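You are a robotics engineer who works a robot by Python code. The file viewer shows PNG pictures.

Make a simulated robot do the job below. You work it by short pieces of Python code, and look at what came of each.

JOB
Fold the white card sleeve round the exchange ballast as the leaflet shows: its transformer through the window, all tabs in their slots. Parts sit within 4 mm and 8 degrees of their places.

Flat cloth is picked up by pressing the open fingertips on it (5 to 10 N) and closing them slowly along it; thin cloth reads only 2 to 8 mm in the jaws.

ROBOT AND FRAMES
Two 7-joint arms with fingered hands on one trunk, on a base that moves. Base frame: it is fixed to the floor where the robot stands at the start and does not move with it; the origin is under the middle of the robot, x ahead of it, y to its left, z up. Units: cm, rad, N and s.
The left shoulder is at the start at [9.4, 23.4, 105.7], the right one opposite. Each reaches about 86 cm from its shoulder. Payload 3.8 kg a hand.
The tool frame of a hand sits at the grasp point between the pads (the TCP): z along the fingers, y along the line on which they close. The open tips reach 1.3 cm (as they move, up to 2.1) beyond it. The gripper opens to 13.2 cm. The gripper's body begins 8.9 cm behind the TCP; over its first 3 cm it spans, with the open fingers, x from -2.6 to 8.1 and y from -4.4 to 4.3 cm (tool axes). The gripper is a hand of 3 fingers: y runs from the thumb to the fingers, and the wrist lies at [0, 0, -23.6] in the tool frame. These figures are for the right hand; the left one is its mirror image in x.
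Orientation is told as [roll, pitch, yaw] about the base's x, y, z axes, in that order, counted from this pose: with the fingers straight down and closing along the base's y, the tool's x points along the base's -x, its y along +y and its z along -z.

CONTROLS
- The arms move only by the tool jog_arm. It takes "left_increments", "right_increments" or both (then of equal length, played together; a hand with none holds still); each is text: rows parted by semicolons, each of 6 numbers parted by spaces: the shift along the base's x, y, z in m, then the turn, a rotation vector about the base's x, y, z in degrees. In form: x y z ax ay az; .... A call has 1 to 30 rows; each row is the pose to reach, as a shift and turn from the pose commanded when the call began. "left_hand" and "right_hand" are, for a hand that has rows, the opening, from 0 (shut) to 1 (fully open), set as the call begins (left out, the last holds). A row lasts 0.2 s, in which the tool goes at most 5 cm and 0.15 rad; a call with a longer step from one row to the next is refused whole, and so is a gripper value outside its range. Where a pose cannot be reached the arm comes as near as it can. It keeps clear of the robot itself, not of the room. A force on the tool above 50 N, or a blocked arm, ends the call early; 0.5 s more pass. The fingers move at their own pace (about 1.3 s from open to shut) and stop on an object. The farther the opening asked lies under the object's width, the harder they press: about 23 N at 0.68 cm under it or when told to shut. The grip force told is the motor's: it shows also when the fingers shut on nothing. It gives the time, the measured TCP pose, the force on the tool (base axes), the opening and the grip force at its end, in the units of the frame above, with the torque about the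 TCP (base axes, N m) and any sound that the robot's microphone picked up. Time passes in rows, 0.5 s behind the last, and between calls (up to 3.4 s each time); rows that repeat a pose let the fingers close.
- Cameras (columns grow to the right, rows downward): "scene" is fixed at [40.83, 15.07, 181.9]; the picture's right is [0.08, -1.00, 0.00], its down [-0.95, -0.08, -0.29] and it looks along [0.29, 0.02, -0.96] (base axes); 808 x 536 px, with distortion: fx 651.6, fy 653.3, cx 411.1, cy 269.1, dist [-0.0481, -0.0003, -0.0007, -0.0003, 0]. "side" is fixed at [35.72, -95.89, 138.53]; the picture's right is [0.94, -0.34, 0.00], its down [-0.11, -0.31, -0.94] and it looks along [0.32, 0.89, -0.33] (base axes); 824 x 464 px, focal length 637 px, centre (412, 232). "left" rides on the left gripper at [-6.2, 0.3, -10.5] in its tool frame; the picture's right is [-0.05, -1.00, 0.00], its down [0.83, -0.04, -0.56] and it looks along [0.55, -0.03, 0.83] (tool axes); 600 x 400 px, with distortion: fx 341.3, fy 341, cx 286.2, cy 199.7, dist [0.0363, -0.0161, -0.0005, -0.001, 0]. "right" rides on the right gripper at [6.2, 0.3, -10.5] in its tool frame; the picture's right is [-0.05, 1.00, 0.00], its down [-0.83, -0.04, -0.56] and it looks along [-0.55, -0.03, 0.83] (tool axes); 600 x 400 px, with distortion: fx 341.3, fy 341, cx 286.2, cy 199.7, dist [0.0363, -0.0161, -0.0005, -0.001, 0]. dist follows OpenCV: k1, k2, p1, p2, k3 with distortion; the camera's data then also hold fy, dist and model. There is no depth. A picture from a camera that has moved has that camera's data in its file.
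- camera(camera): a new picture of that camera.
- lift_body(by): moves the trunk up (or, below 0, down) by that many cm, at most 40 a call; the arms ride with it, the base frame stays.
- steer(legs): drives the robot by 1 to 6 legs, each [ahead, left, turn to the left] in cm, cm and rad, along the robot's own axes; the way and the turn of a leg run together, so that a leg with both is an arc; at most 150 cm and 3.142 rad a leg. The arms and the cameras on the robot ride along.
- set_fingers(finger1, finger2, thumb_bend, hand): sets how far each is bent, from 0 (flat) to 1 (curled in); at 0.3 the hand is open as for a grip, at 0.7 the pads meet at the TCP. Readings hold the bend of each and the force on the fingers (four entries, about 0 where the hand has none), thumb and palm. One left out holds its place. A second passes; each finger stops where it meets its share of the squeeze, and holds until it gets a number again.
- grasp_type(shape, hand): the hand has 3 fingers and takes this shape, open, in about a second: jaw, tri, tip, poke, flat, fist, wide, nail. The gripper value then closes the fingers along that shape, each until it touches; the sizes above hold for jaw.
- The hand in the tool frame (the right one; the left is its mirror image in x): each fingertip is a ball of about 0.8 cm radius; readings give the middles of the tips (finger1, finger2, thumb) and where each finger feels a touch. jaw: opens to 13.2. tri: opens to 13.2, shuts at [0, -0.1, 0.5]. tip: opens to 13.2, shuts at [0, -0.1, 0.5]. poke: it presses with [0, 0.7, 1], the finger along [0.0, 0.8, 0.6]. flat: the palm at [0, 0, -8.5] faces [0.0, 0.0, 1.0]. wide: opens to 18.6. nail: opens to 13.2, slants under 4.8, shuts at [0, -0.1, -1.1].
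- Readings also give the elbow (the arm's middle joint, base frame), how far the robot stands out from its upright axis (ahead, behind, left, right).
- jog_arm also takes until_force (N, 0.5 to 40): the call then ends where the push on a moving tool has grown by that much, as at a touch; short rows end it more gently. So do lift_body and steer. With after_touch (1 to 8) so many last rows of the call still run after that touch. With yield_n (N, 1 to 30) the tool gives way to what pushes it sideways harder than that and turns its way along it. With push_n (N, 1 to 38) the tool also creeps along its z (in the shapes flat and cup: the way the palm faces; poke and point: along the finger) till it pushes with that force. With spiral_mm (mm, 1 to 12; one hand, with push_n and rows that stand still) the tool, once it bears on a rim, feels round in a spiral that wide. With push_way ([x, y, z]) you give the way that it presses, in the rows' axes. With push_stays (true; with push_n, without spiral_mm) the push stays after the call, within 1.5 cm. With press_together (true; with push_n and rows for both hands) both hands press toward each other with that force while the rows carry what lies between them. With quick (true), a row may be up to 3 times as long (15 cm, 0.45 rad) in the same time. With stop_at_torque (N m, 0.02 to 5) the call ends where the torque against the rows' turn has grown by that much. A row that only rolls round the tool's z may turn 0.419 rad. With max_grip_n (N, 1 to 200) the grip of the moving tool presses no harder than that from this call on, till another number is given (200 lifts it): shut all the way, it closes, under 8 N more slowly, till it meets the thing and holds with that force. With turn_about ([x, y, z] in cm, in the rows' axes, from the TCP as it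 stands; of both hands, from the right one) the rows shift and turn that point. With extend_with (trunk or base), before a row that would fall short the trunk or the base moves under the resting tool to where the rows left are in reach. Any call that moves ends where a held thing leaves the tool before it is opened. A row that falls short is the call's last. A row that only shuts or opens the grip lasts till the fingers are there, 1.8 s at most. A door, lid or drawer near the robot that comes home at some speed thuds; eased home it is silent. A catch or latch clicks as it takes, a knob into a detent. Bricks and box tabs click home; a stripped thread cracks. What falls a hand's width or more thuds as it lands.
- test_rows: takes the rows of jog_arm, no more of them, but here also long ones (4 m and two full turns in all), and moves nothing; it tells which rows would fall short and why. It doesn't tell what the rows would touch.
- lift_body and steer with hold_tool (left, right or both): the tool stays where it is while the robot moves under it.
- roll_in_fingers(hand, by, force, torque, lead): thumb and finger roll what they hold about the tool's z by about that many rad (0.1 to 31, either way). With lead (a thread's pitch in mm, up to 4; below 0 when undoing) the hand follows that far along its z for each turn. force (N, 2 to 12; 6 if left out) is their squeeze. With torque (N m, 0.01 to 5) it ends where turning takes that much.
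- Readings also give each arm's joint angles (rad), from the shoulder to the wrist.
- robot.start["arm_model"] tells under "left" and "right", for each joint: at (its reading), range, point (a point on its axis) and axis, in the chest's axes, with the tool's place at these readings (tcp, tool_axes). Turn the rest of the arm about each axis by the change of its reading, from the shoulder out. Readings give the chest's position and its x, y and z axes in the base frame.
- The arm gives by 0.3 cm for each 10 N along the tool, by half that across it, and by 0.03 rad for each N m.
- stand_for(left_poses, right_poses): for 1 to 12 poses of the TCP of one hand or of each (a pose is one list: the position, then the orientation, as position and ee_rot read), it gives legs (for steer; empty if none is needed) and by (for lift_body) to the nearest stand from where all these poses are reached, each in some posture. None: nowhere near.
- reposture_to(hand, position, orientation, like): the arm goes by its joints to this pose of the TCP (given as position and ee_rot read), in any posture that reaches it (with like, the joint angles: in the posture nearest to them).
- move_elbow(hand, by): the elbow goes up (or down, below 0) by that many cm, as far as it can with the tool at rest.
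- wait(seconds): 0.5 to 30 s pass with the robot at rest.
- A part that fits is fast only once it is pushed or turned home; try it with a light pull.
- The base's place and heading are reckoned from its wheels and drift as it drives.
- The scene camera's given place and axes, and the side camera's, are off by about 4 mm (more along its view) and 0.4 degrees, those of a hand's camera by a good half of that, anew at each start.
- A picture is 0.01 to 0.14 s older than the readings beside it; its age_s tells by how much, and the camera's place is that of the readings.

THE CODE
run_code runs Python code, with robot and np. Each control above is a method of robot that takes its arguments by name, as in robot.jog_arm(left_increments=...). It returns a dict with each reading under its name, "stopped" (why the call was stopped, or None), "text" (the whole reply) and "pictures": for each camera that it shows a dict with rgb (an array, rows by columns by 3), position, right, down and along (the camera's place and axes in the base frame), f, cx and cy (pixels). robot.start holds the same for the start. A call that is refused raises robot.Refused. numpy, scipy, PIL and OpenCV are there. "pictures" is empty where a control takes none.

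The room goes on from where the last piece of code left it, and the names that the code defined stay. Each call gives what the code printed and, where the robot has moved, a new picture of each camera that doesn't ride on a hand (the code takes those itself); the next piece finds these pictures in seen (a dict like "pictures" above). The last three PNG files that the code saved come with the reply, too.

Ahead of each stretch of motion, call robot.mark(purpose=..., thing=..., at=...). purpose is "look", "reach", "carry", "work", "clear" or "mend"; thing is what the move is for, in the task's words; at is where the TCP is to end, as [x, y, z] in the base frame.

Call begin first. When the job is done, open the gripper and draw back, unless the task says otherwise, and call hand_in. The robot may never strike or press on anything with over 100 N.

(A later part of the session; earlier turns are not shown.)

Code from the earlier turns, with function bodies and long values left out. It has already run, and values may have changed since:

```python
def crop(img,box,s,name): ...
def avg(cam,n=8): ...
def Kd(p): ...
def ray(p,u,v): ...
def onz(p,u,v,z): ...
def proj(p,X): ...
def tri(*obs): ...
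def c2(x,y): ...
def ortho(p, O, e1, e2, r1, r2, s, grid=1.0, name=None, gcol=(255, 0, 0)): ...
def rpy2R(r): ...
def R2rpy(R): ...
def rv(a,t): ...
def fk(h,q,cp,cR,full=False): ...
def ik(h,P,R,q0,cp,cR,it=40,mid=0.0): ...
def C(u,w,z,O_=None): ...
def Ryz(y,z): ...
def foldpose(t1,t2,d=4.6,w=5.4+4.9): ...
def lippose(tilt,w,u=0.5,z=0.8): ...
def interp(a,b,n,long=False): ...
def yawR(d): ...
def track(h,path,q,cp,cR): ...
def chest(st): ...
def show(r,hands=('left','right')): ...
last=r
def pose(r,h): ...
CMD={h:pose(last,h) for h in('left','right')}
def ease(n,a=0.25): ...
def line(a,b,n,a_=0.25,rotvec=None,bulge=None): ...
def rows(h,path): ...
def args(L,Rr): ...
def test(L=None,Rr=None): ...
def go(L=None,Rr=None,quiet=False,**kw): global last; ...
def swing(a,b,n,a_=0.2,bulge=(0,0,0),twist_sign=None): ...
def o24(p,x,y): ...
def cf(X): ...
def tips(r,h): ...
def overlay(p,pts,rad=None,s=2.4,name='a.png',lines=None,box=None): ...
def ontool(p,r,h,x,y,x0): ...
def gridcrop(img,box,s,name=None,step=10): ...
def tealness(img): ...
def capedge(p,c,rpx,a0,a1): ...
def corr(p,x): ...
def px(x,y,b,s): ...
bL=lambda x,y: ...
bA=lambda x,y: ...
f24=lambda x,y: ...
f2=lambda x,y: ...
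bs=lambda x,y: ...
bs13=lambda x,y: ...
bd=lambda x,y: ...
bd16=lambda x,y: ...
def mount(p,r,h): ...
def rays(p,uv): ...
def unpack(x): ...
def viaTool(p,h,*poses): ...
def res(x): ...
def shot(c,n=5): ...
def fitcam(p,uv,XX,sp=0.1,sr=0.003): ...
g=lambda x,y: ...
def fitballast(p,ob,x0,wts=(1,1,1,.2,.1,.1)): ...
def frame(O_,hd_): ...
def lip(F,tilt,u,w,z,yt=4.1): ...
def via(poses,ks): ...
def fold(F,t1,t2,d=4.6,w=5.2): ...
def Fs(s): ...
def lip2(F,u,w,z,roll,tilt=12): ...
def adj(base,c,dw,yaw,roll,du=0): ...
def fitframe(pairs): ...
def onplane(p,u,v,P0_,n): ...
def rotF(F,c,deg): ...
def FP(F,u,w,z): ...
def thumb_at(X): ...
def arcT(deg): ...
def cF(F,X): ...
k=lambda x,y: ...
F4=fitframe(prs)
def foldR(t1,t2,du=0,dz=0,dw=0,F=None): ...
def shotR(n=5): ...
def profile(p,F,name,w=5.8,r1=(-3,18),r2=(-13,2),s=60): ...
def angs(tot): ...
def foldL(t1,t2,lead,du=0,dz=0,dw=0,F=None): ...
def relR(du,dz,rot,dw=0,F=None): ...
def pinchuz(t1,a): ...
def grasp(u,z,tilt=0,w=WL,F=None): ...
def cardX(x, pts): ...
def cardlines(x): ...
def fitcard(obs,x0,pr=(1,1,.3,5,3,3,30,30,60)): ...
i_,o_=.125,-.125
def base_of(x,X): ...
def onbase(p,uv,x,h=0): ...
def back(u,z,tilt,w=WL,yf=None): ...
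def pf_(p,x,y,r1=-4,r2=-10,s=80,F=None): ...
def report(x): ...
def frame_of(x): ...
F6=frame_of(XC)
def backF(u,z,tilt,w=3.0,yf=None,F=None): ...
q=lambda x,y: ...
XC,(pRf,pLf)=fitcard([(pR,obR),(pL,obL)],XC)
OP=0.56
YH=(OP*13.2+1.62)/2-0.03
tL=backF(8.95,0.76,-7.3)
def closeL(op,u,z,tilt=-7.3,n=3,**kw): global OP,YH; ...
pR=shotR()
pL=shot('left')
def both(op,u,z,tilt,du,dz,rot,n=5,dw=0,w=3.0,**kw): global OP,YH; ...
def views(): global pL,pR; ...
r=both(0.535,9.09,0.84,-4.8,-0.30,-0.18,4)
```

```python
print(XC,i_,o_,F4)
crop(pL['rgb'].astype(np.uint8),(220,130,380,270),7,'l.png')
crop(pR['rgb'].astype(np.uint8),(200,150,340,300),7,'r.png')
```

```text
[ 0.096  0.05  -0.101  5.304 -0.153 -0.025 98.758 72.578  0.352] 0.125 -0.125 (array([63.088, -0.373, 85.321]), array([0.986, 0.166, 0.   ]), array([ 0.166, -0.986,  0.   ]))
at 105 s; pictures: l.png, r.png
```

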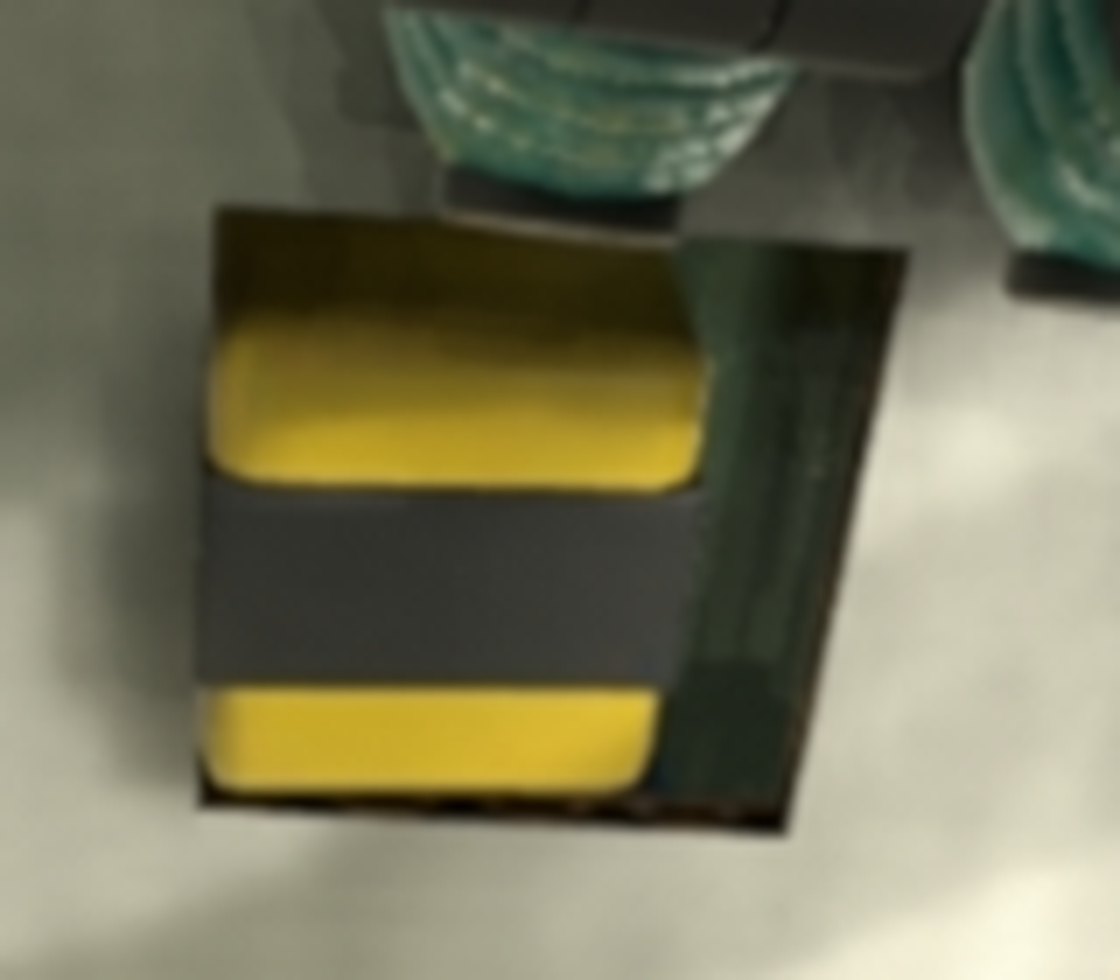

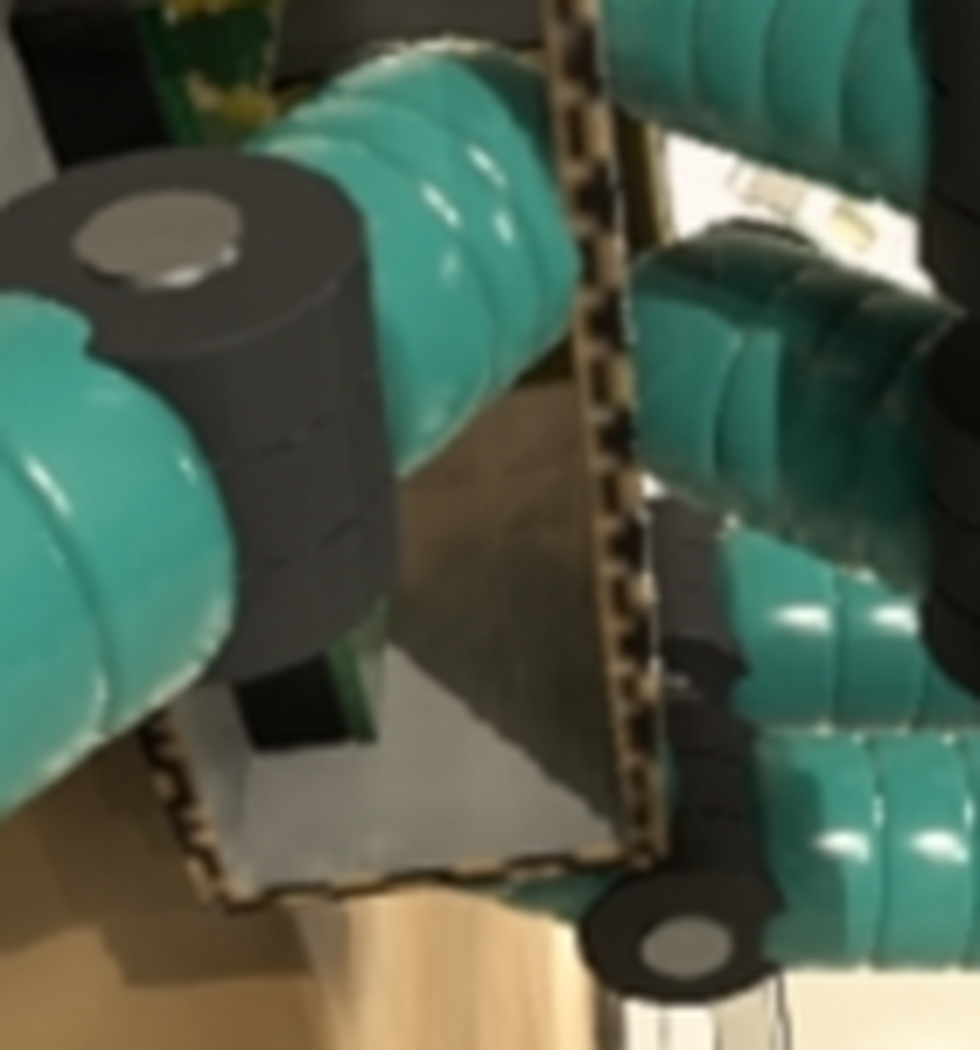

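```python
def cp(x0,y0,s): return lambda X,Y:(x0+(X+.5)/s-.5,y0+(Y+.5)/s-.5)
a=cp(140,0,5);b=cp(200,150,7);c=cp(100,30,2.5);d=cp(220,130,7)
obR=[(a(160,522),(0,0,5.8,i_)),(a(118,535),(0,0,5.8,o_)),(a(390,128),(0,0,-5.8,i_)),(a(367,132),(0,0,-5.8,o_)),(a(238,610),(0,.96,4.99,i_)),(a(258,665),(0,1.41,4.99,i_)),
(a(290,604),(3,20,5.8,o_)),(a(456,180),(3,20,-5.8,o_)),(a(705,645),(2,17.48,5.8,0)),(a(270,537),(3,20.37,4.71,o_)),(b(228,898),(0,7.95,5.8,0)),(b(648,858),(1,10.72,5.8,0))]
obL=[(c(191,154),(2,10.72,5.8,o_)),(c(251,802),(2,10.72,-5.8,o_)),(c(634,813),(2,17.48,-5.8,o_)),(d(217,206),(2,12.6,3.98,o_)),(d(911,252),(2,15.6,3.98,o_)),(d(786,834),(2,15.6,.63,o_)),(d(197,806),(2,12.6,.63,o_))]
XC,(qR,qL)=fitcard([(pR,obR),(pL,obL)],np.array([0,0,0,5,0,0,88,88,84.]),pr=(2,2,.3,5,3,3,30,30,60))
print('ballast RR bottom',onbase(qR,b(253,752),XC),'top',onbase(qR,b(378,740),XC,.73),'FR bottom',onbase(qR,a(310,765),XC),'top',onbase(qR,a(415,752),XC,.73))
print('band',[onbase(qL,d(*p),XC,3.15).round(2) for p in[(200,492),(708,492),(682,685),(197,682),(420,793)]])
for n,pt in[('tab out',(3,20.37,3.8,o_)),('tab in',(3,20.37,3.8,i_)),('h3',(2,17.48,3,0)),('h2',(2,10.72,3,0)),('win rear',(2,12.6,2,0)),('win front',(2,15.6,2,0))]: print(n,base_of(XC,cardX(XC,[pt])[0]))
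print([base_of(XC,t) for t in tips(last,'left')],[base_of(XC,t) for t in tips(last,'right')])
overlay(qR,[],lines=cardlines(XC),box=(140,0,340,300),s=4,name='r.png')
overlay(qL,[],lines=cardlines(XC),box=(100,30,500,380),s=2.5,name='l.png')
```

```text
du dw dz yaw roll pitch t1 t2 t3 [-0.27  0.21 -0.08  3.46 -0.43 -0.33 88.76 87.6  82.08] rms 1.05 [array([ 0.07, -0.03, -0.05]), array([-0.06, -0.02,  0.06])]
ballast RR bottom [ 8.064  4.456 -0.   ] top [8.605 3.961 0.73 ] FR bottom [2.394 4.497 0.   ] top [2.524 4.267 0.73 ]
band [array([6.14, 2.71, 3.15]), array([3.87, 2.76, 3.15]), array([3.84, 1.64, 3.15]), array([6.13, 1.64, 3.15]), array([5.05, 0.96, 3.15])]
tab out [0.562 3.8   0.267]
tab in [0.807 3.8   0.217]
h3 [1.263 3.    3.073]
h2 [8.01  3.    2.644]
win rear [6.134 2.    2.764]
win front [3.14  2.    2.954]
[array([8.991, 3.851, 0.933]), array([8.998, 1.479, 0.877]), array([0.108, 3.006, 1.897])] [array([2.635, 4.909, 3.789]), array([4.946, 5.169, 3.483]), array([3.618, 5.049, 2.078])]
at 105 s; pictures: r.png, l.png
```

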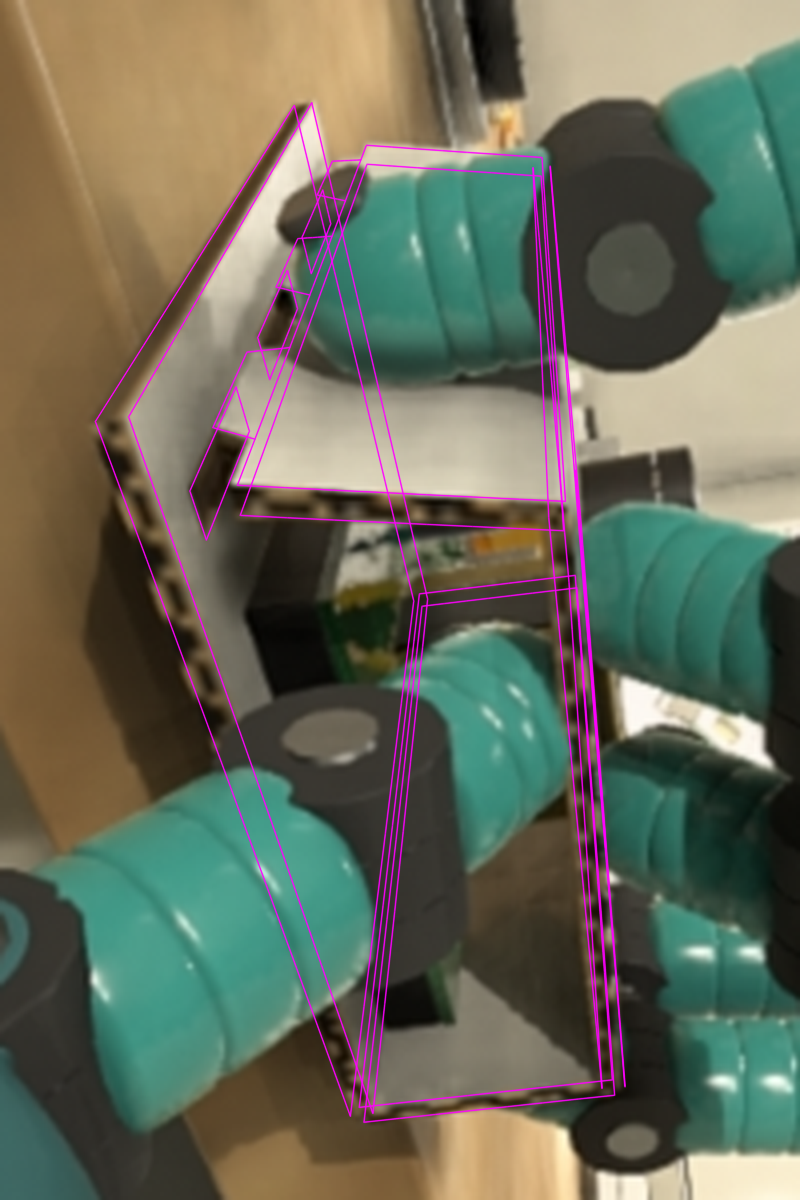

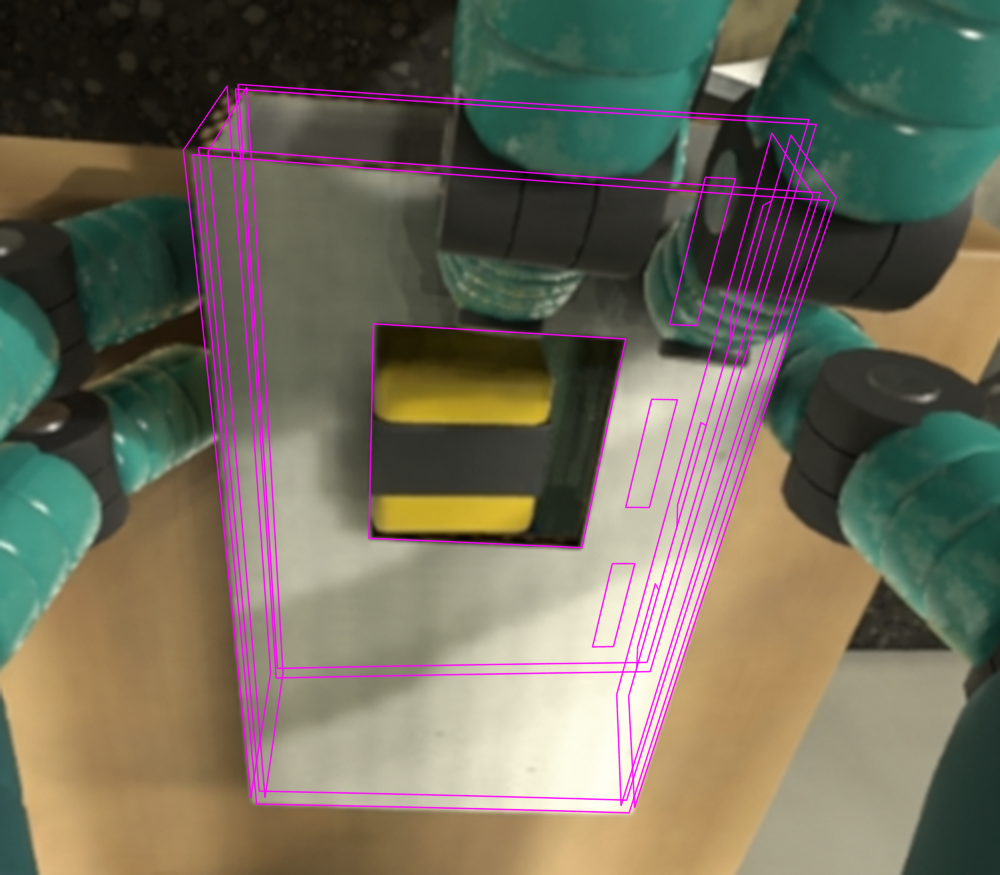

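```python
r=both(None,9.29,0.84,-3.8,-0.18,0.0,0.5,n=4)
views()
```

```text
t 106.2 None [array([8.89, 4.1 , 0.88]), array([8.97, 1.85, 0.77]), array([0.21, 2.98, 1.48])] L [-4.4, 0.0, 0.5] [0.0, 0.0, 0.1, 0.0, 4.0, 0.1] R [3.35 5.58 2.7 ] [3.7, -0.8, -1.5] [0.0, -0.03, -0.01] [5.4, 8.9, 0.0, 0.0, 14.7, 0.0] []
at 106 s; pictures: scene, side, a.png, l.png, r.png
```

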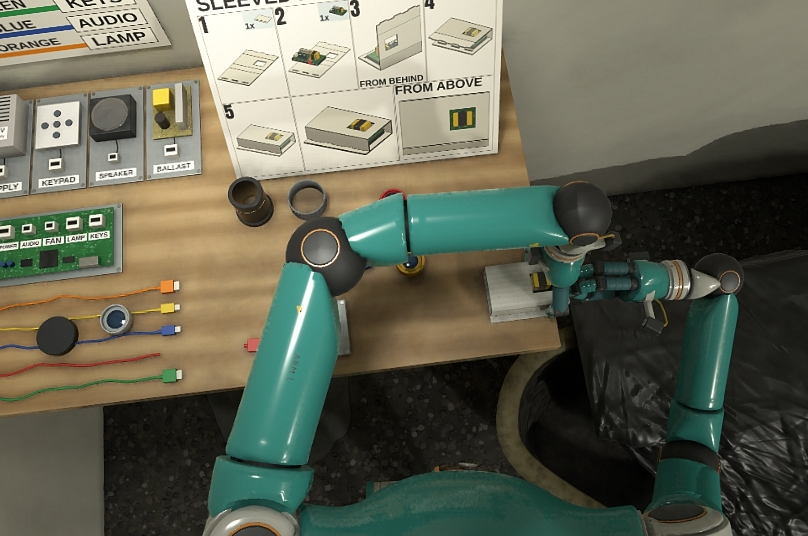

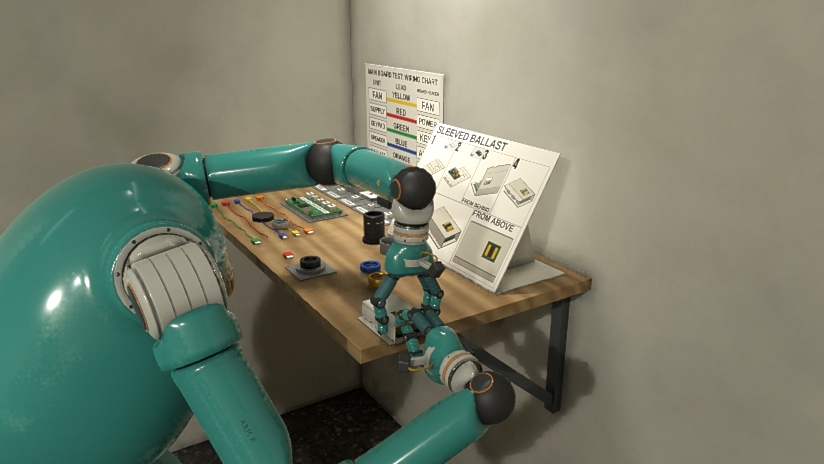

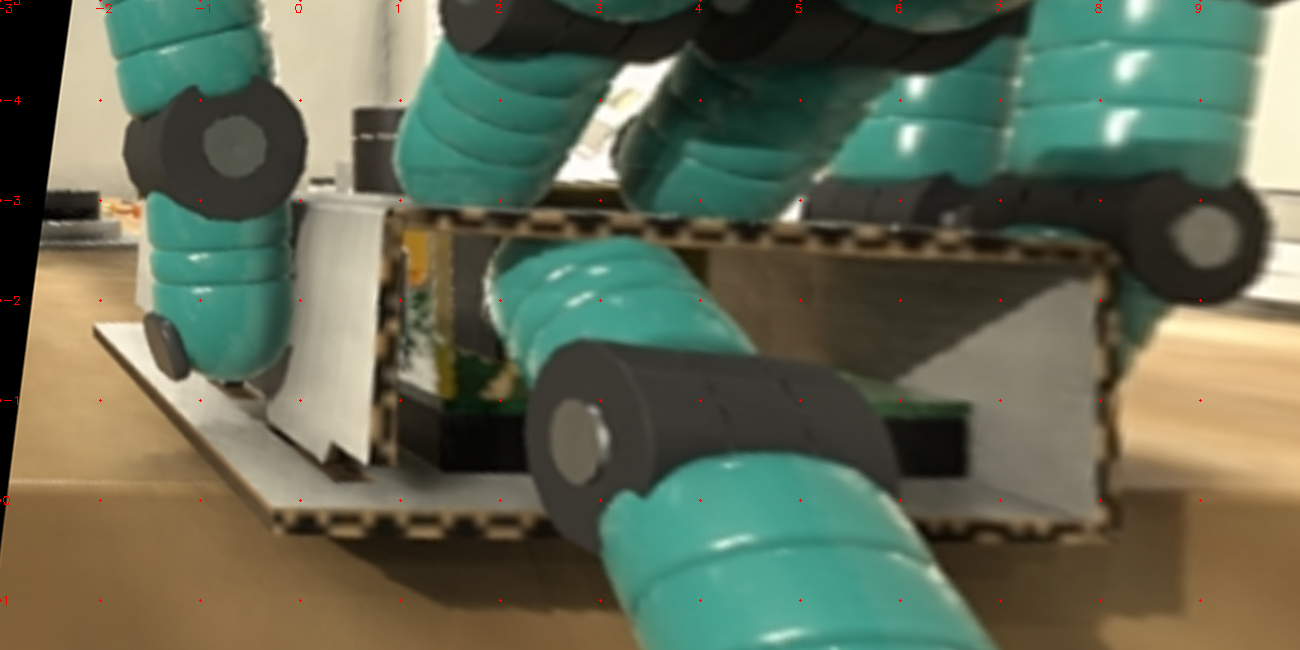

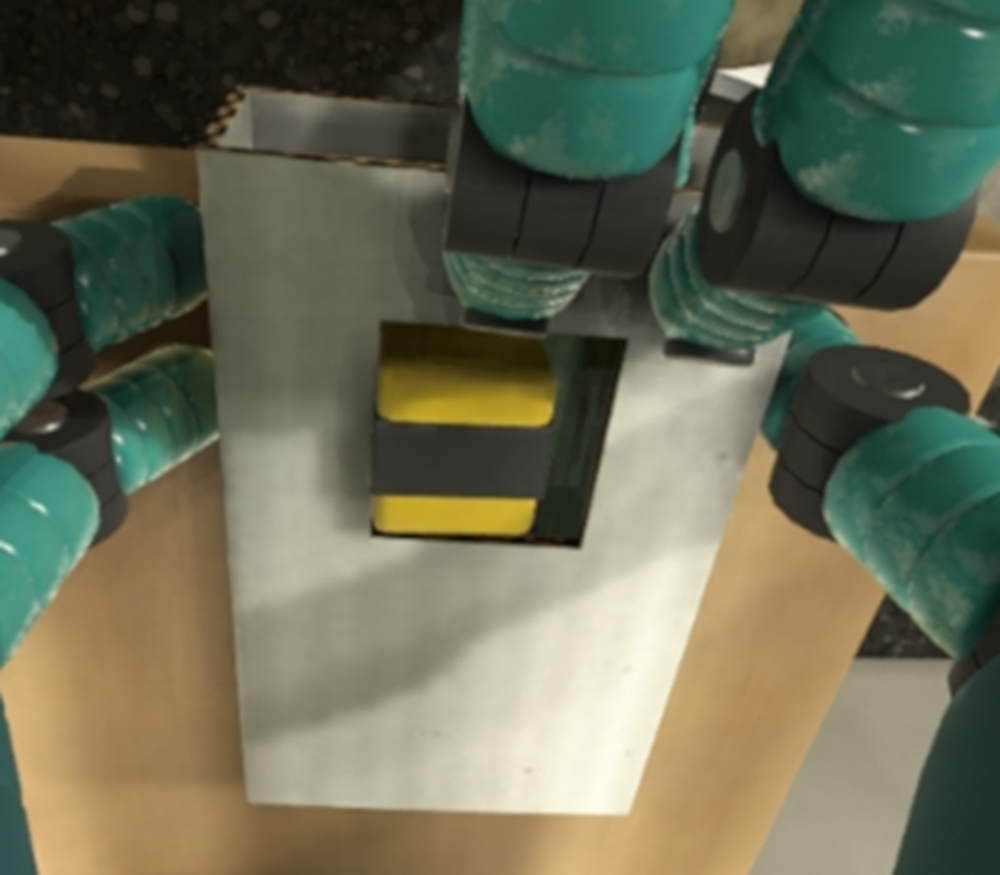

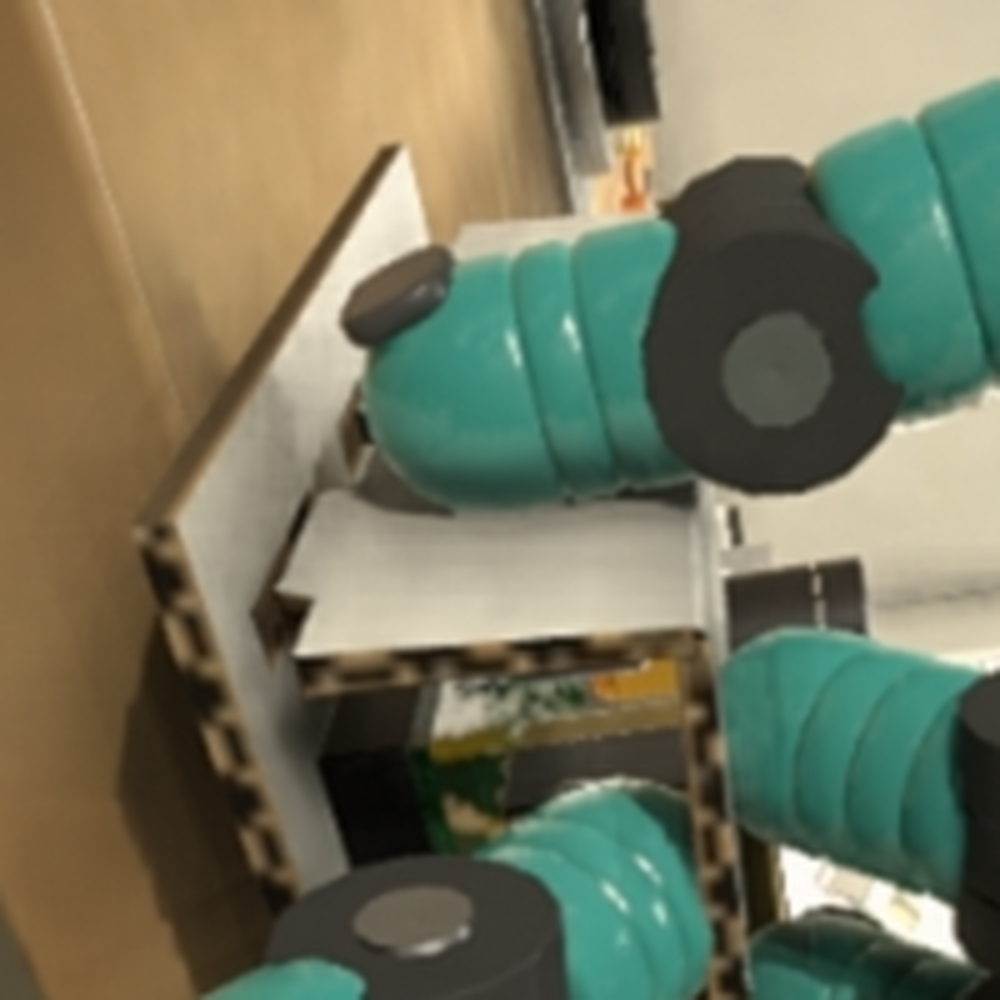

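```python
r=both(None,9.45,0.84,-1.8,0.0,-0.22,3.5,n=5)
views()
```

```text
t 107.7 None [array([9.06, 3.99, 0.79]), array([9.13, 1.74, 0.7 ]), array([0.23, 2.83, 1.21])] L [-4.7, 0.4, 1.8] [0.0, 0.0, 0.0, 0.0, 4.3, 0.0] R [3.36 5.46 2.48] [4.3, -0.4, 0.6] [0.03, 0.01, -0.04] [5.8, 8.5, 0.0, 0.0, 14.1, 0.0] ['heard: click, click, click']
at 108 s; pictures: scene, side, a.png, l.png, r.png
```

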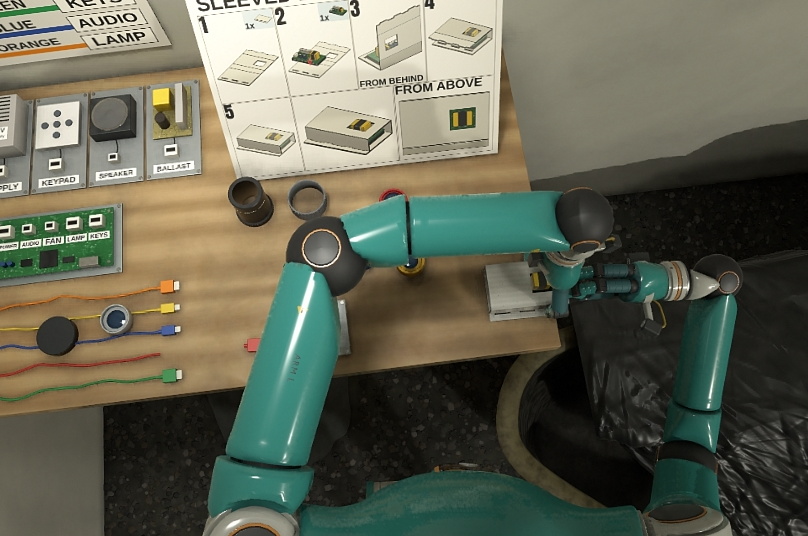

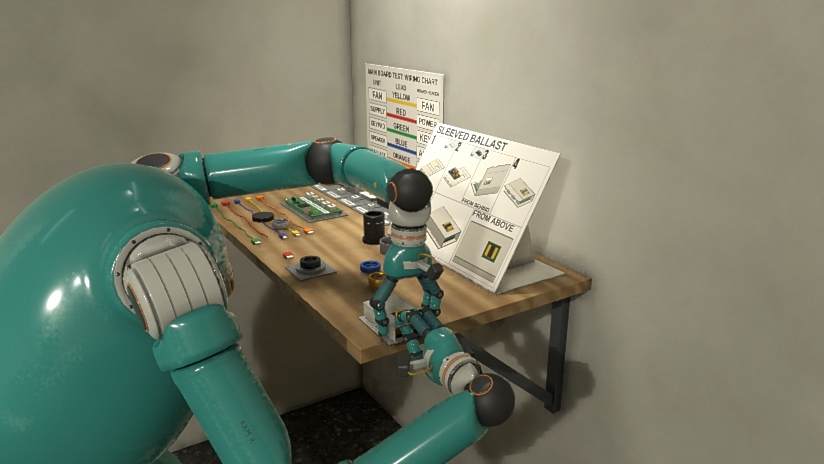

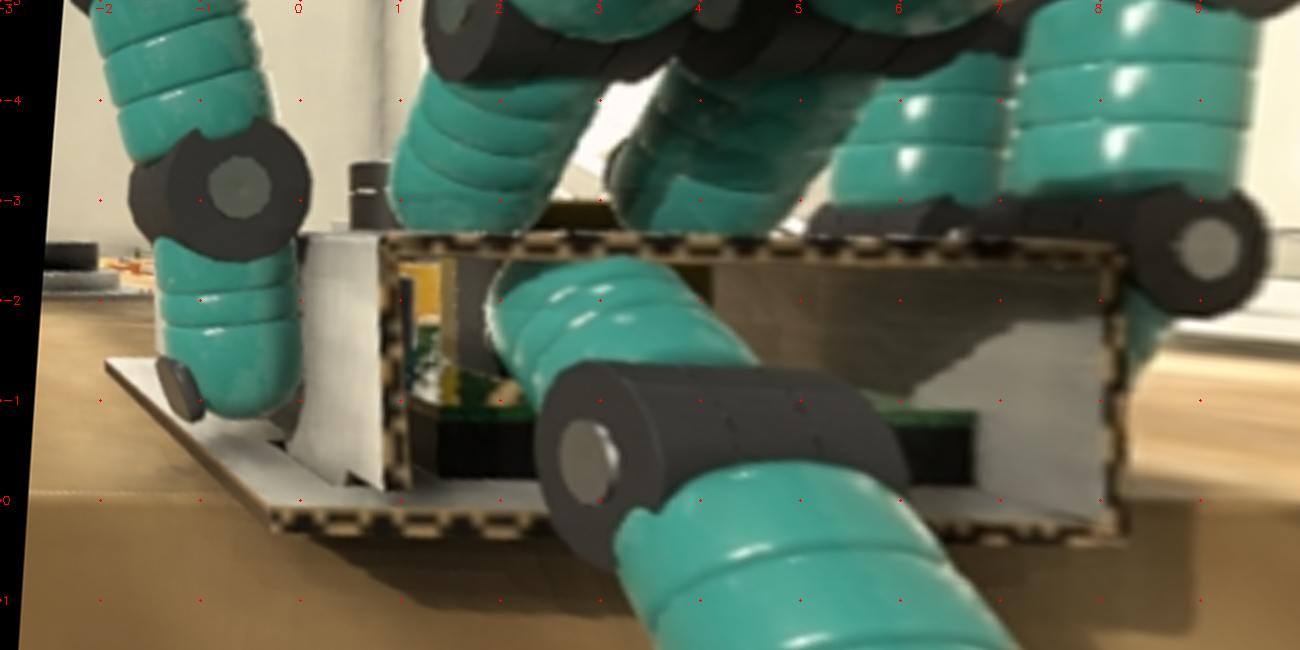

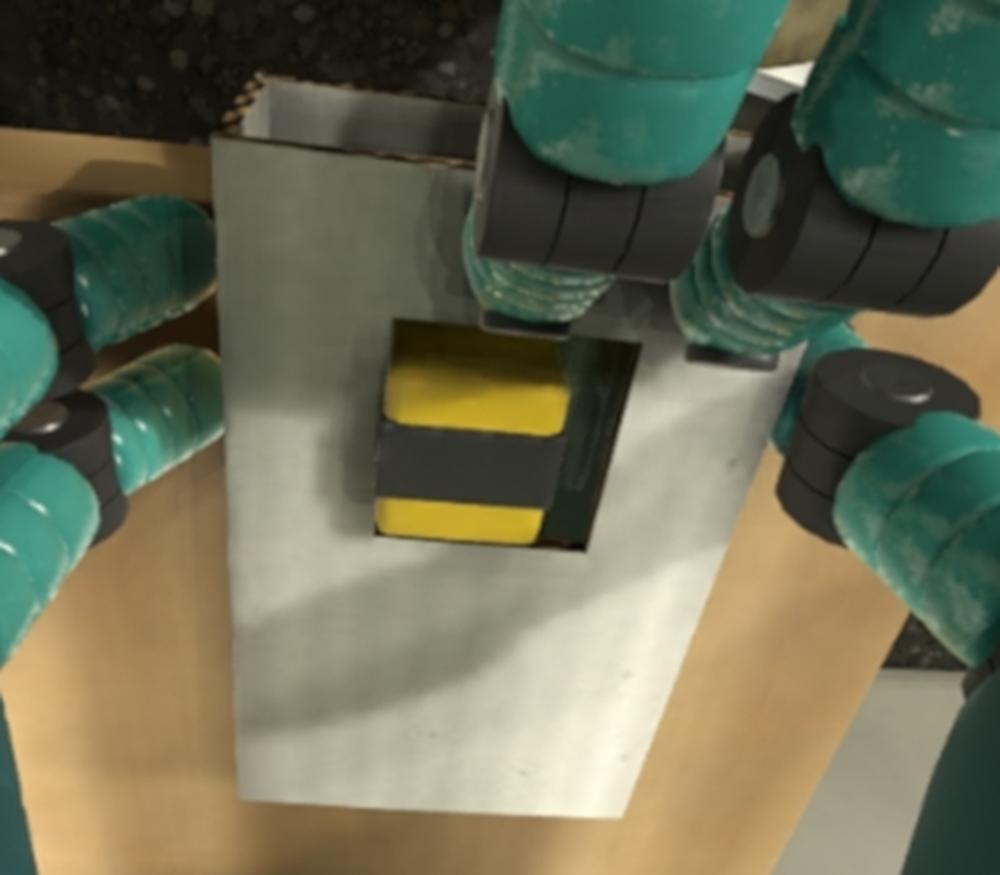

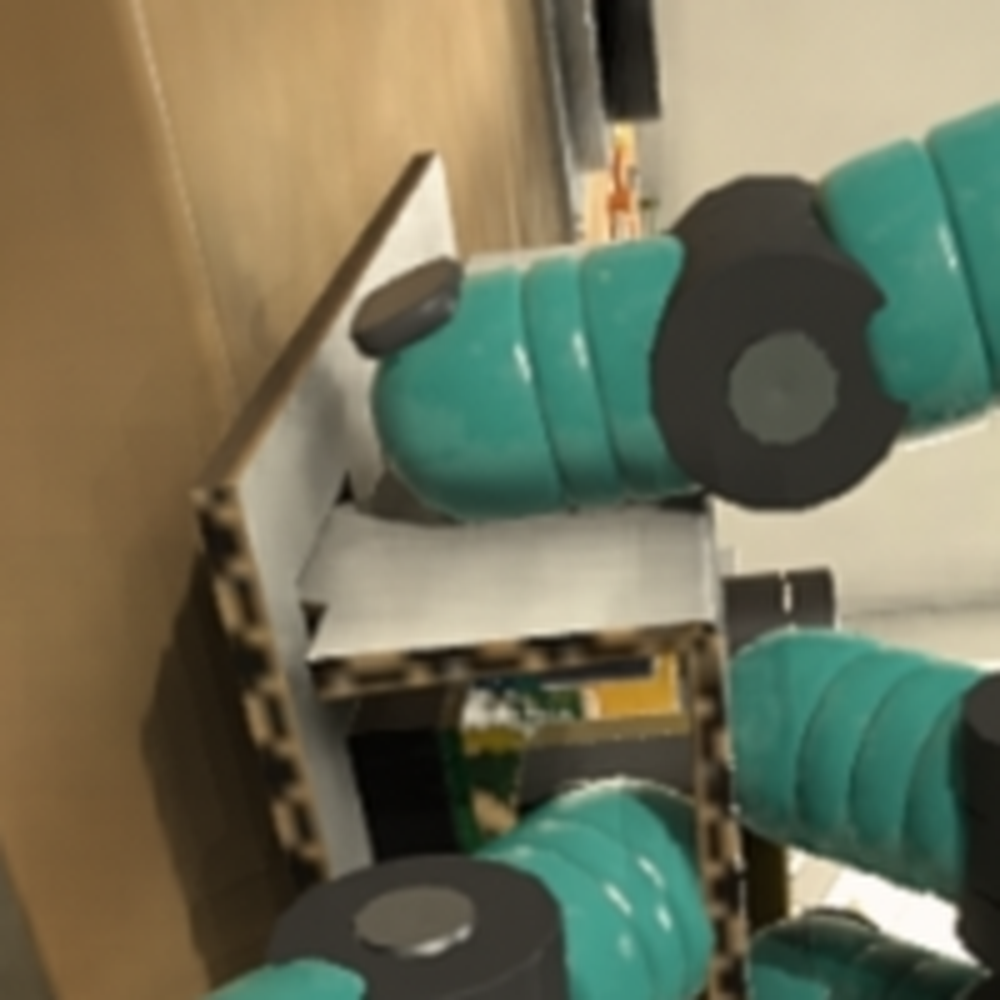

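```python
robot.mark(purpose="mend",thing="exchange ballast (centre it in the sleeve)",at=[float(x) for x in relR(-0.45,-0.2,0.5,F=F6)[0]])
tl=backF(9.45,0.98,0.3,yf=YH)
pr_=via([CMD['right'],relR(-0.05,-0.18,0.5,F=F6),relR(-0.45,-0.2,0.5,F=F6)],[0,2,6])
r=go(line(CMD['left'],tl,3)+[tl]*4,pr_+[pr_[-1]],quiet=True)
def rep(r): print('t',r['clock'],r['stopped'],[cF(F6,x).round(2) for x in tips(r,'left')],'L',r['left_force'],r['left_finger forces'],'R',cF(F6,np.array(r['right_position'])).round(2),r['right_force'],r['right_moment'],r['right_finger forces'],[l for l in r['text'].split('\n') if 'heard' in l.lower()])
rep(r);views()
```

```text
t 109.3 None [array([9.11, 4.12, 0.88]), array([9.2 , 1.87, 0.77]), array([0.28, 2.95, 0.97])] L [-4.8, 0.8, 1.2] [0.0, 0.0, 0.0, 0.0, 5.1, 0.0] R [2.88 5.63 2.43] [6.4, -0.3, 2.8] [0.04, 0.0, -0.1] [5.6, 9.3, 0.0, 0.1, 12.9, 0.0] []
at 109 s; pictures: scene, side, a.png, l.png, r.png
```

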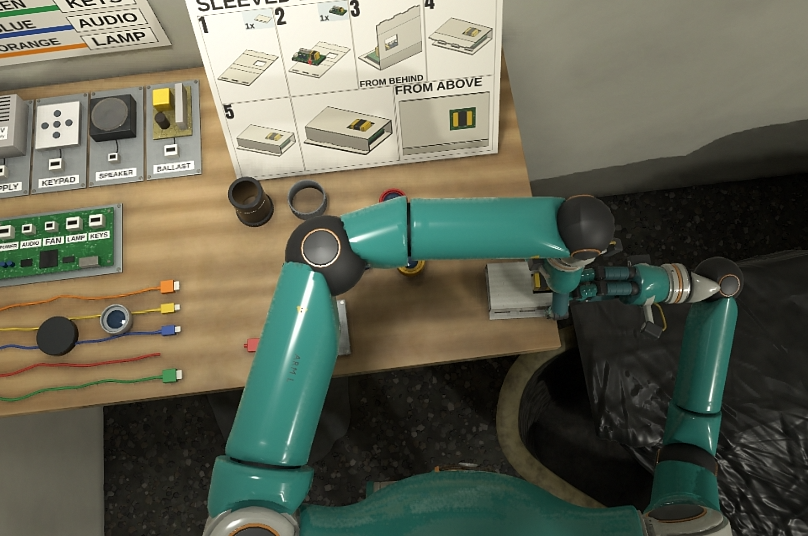

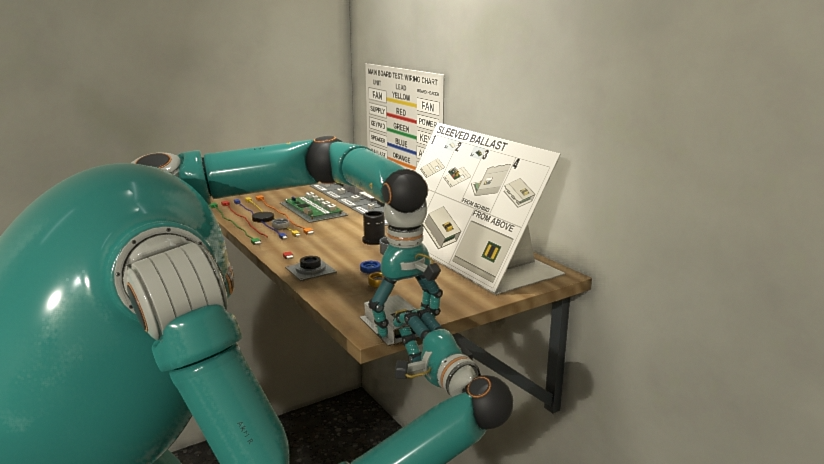

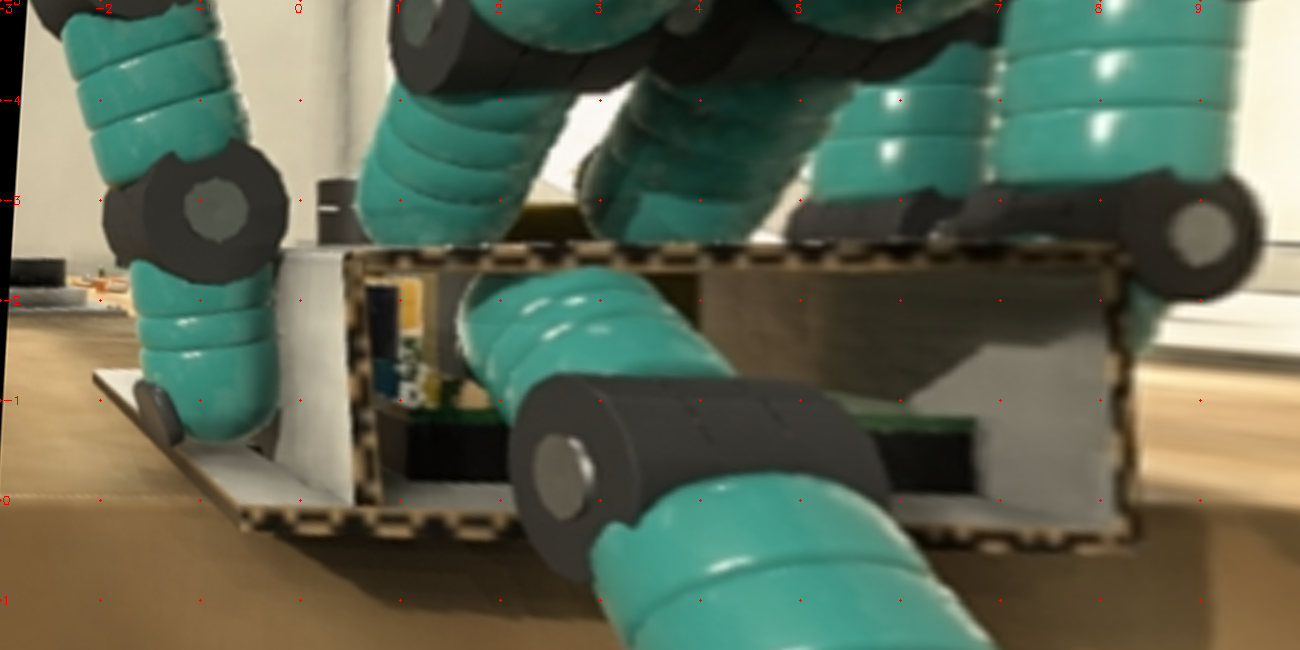

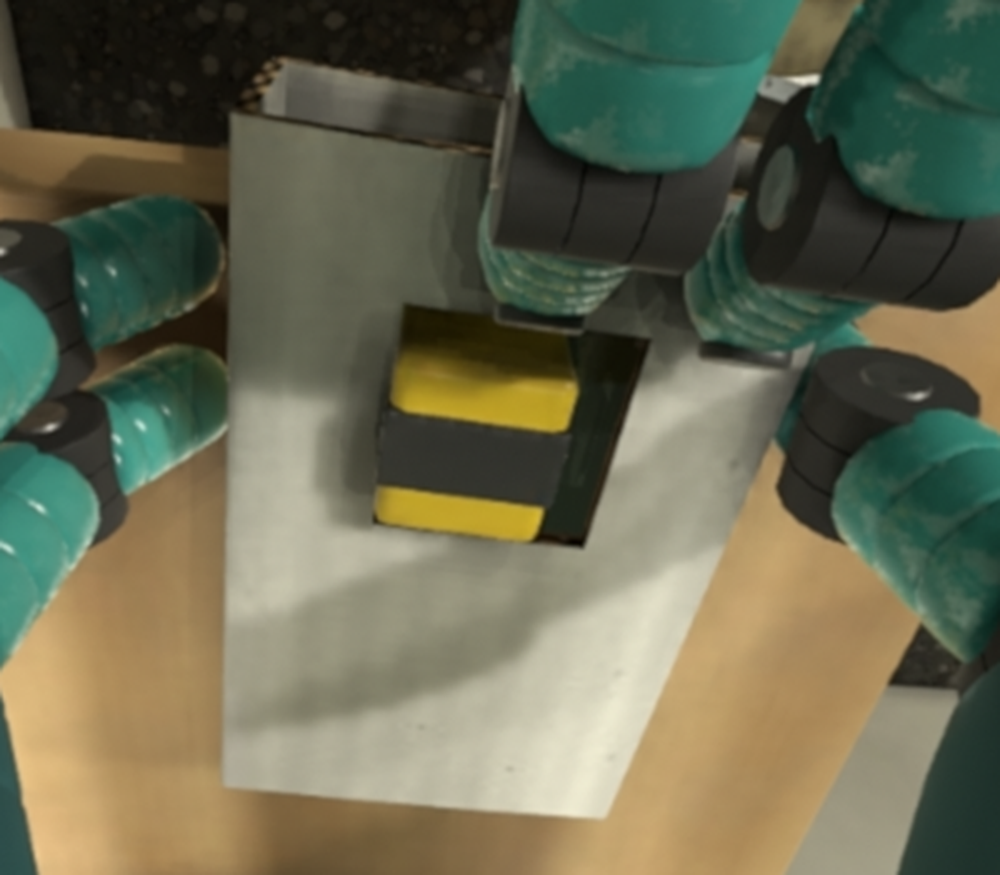

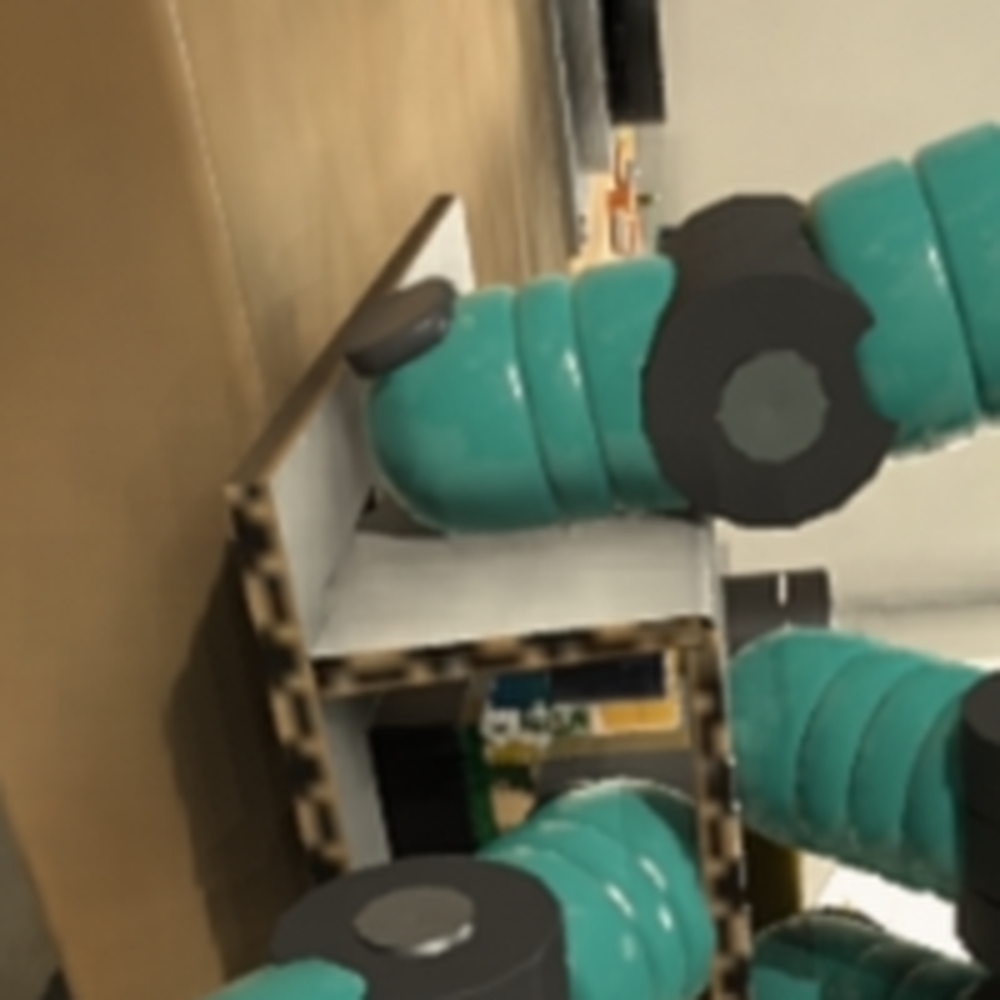

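```python
e=lambda x,y: pf_(pR,x,y,r1=-3,r2=-5,s=100,F=F6)
obR=[(a(268,485),(0,0,5.8,i_)),(a(226,490),(0,0,5.8,o_)),(a(455,197),(0,0,-5.8,i_)),(a(436,198),(0,0,-5.8,o_)),
(a(313,657),(3,20,5.8,o_)),(a(702,637),(2,17.48,5.8,0)),(e(1128,538),(0,7.95,5.8,0)),(e(1115,257),(1,10.72,5.8,0))]
obL=[(c(231,112),(2,10.72,5.8,o_)),(c(224,786),(2,10.72,-5.8,o_)),(c(606,818),(2,17.48,-5.8,o_)),(c(404,304),(2,12.6,3.98,o_)),(c(651,339),(2,15.6,3.98,o_)),(c(584,548),(2,15.6,.63,o_)),(c(373,523),(2,12.6,.63,o_))]
XC,(qR,qL)=fitcard([(pR,obR),(pL,obL)],np.array([0,0,0,0,0,0,93,87,93.]),pr=(2,2,.3,5,3,3,30,30,60))
def atw(p,uv,w):
    o,ew=cardX(XC,[(0,0,w,.125),(0,0,w+1,.125)]);return base_of(XC,onplane(p,*uv,o,ew-o)).round(2)
print('ballast RR',atw(qR,e(978,493),4.63),atw(qR,e(978,418),4.63),'FR',atw(qR,e(405,480),4.63),atw(qR,e(405,410),4.63))
print('band',[onbase(qL,c(*p),XC,3.15).round(2) for p in[(381,410),(572,434),(556,507),(377,485)]])
for n,pt in[('tab out',(3,20.37,3.8,o_)),('tab in',(3,20.37,3.8,i_)),('h3',(2,17.48,3,0)),('h2',(2,10.72,3,0)),('win rear',(2,12.6,2,0)),('win front',(2,15.6,2,0))]: print(n,base_of(XC,cardX(XC,[pt])[0]))
print([base_of(XC,t) for t in tips(last,'left')],[base_of(XC,t) for t in tips(last,'right')])
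overlay(qR,[],lines=cardlines(XC),box=(140,0,340,320),s=4,name='r.png')
crop(pL['rgb'].astype(np.uint8),(220,130,380,270),7,'l.png')
```

```text
du dw dz yaw roll pitch t1 t2 t3 [ 0.    0.3  -0.09 -1.44 -0.34 -0.12 91.37 89.26 91.34] rms 0.85 [array([ 0.09,  0.02, -0.  ]), array([ 0.01, -0.01,  0.08])]
ballast RR [7.8  4.63 0.09] [7.81 4.63 0.89] FR [2.08 4.63 0.06] [2.08 4.63 0.85]
band [array([6.05, 2.75, 3.15]), array([3.73, 2.78, 3.15]), array([3.67, 1.63, 3.15]), array([5.98, 1.62, 3.15])]
tab out [ 1.099  3.8   -0.323]
tab in [ 1.349  3.8   -0.314]
h3 [1.124 3.    2.57 ]
h2 [7.884 3.    2.644]
win rear [6.004 2.    2.623]
win front [3.004 2.    2.59 ]
[array([9.313, 3.332, 0.954]), array([9.137, 1.087, 0.861]), array([0.4  , 3.193, 1.032])] [array([2.11 , 5.021, 3.307]), array([4.431, 5.16 , 3.17 ]), array([3.295, 5.264, 1.821])]
at 109 s; pictures: r.png, l.png
```

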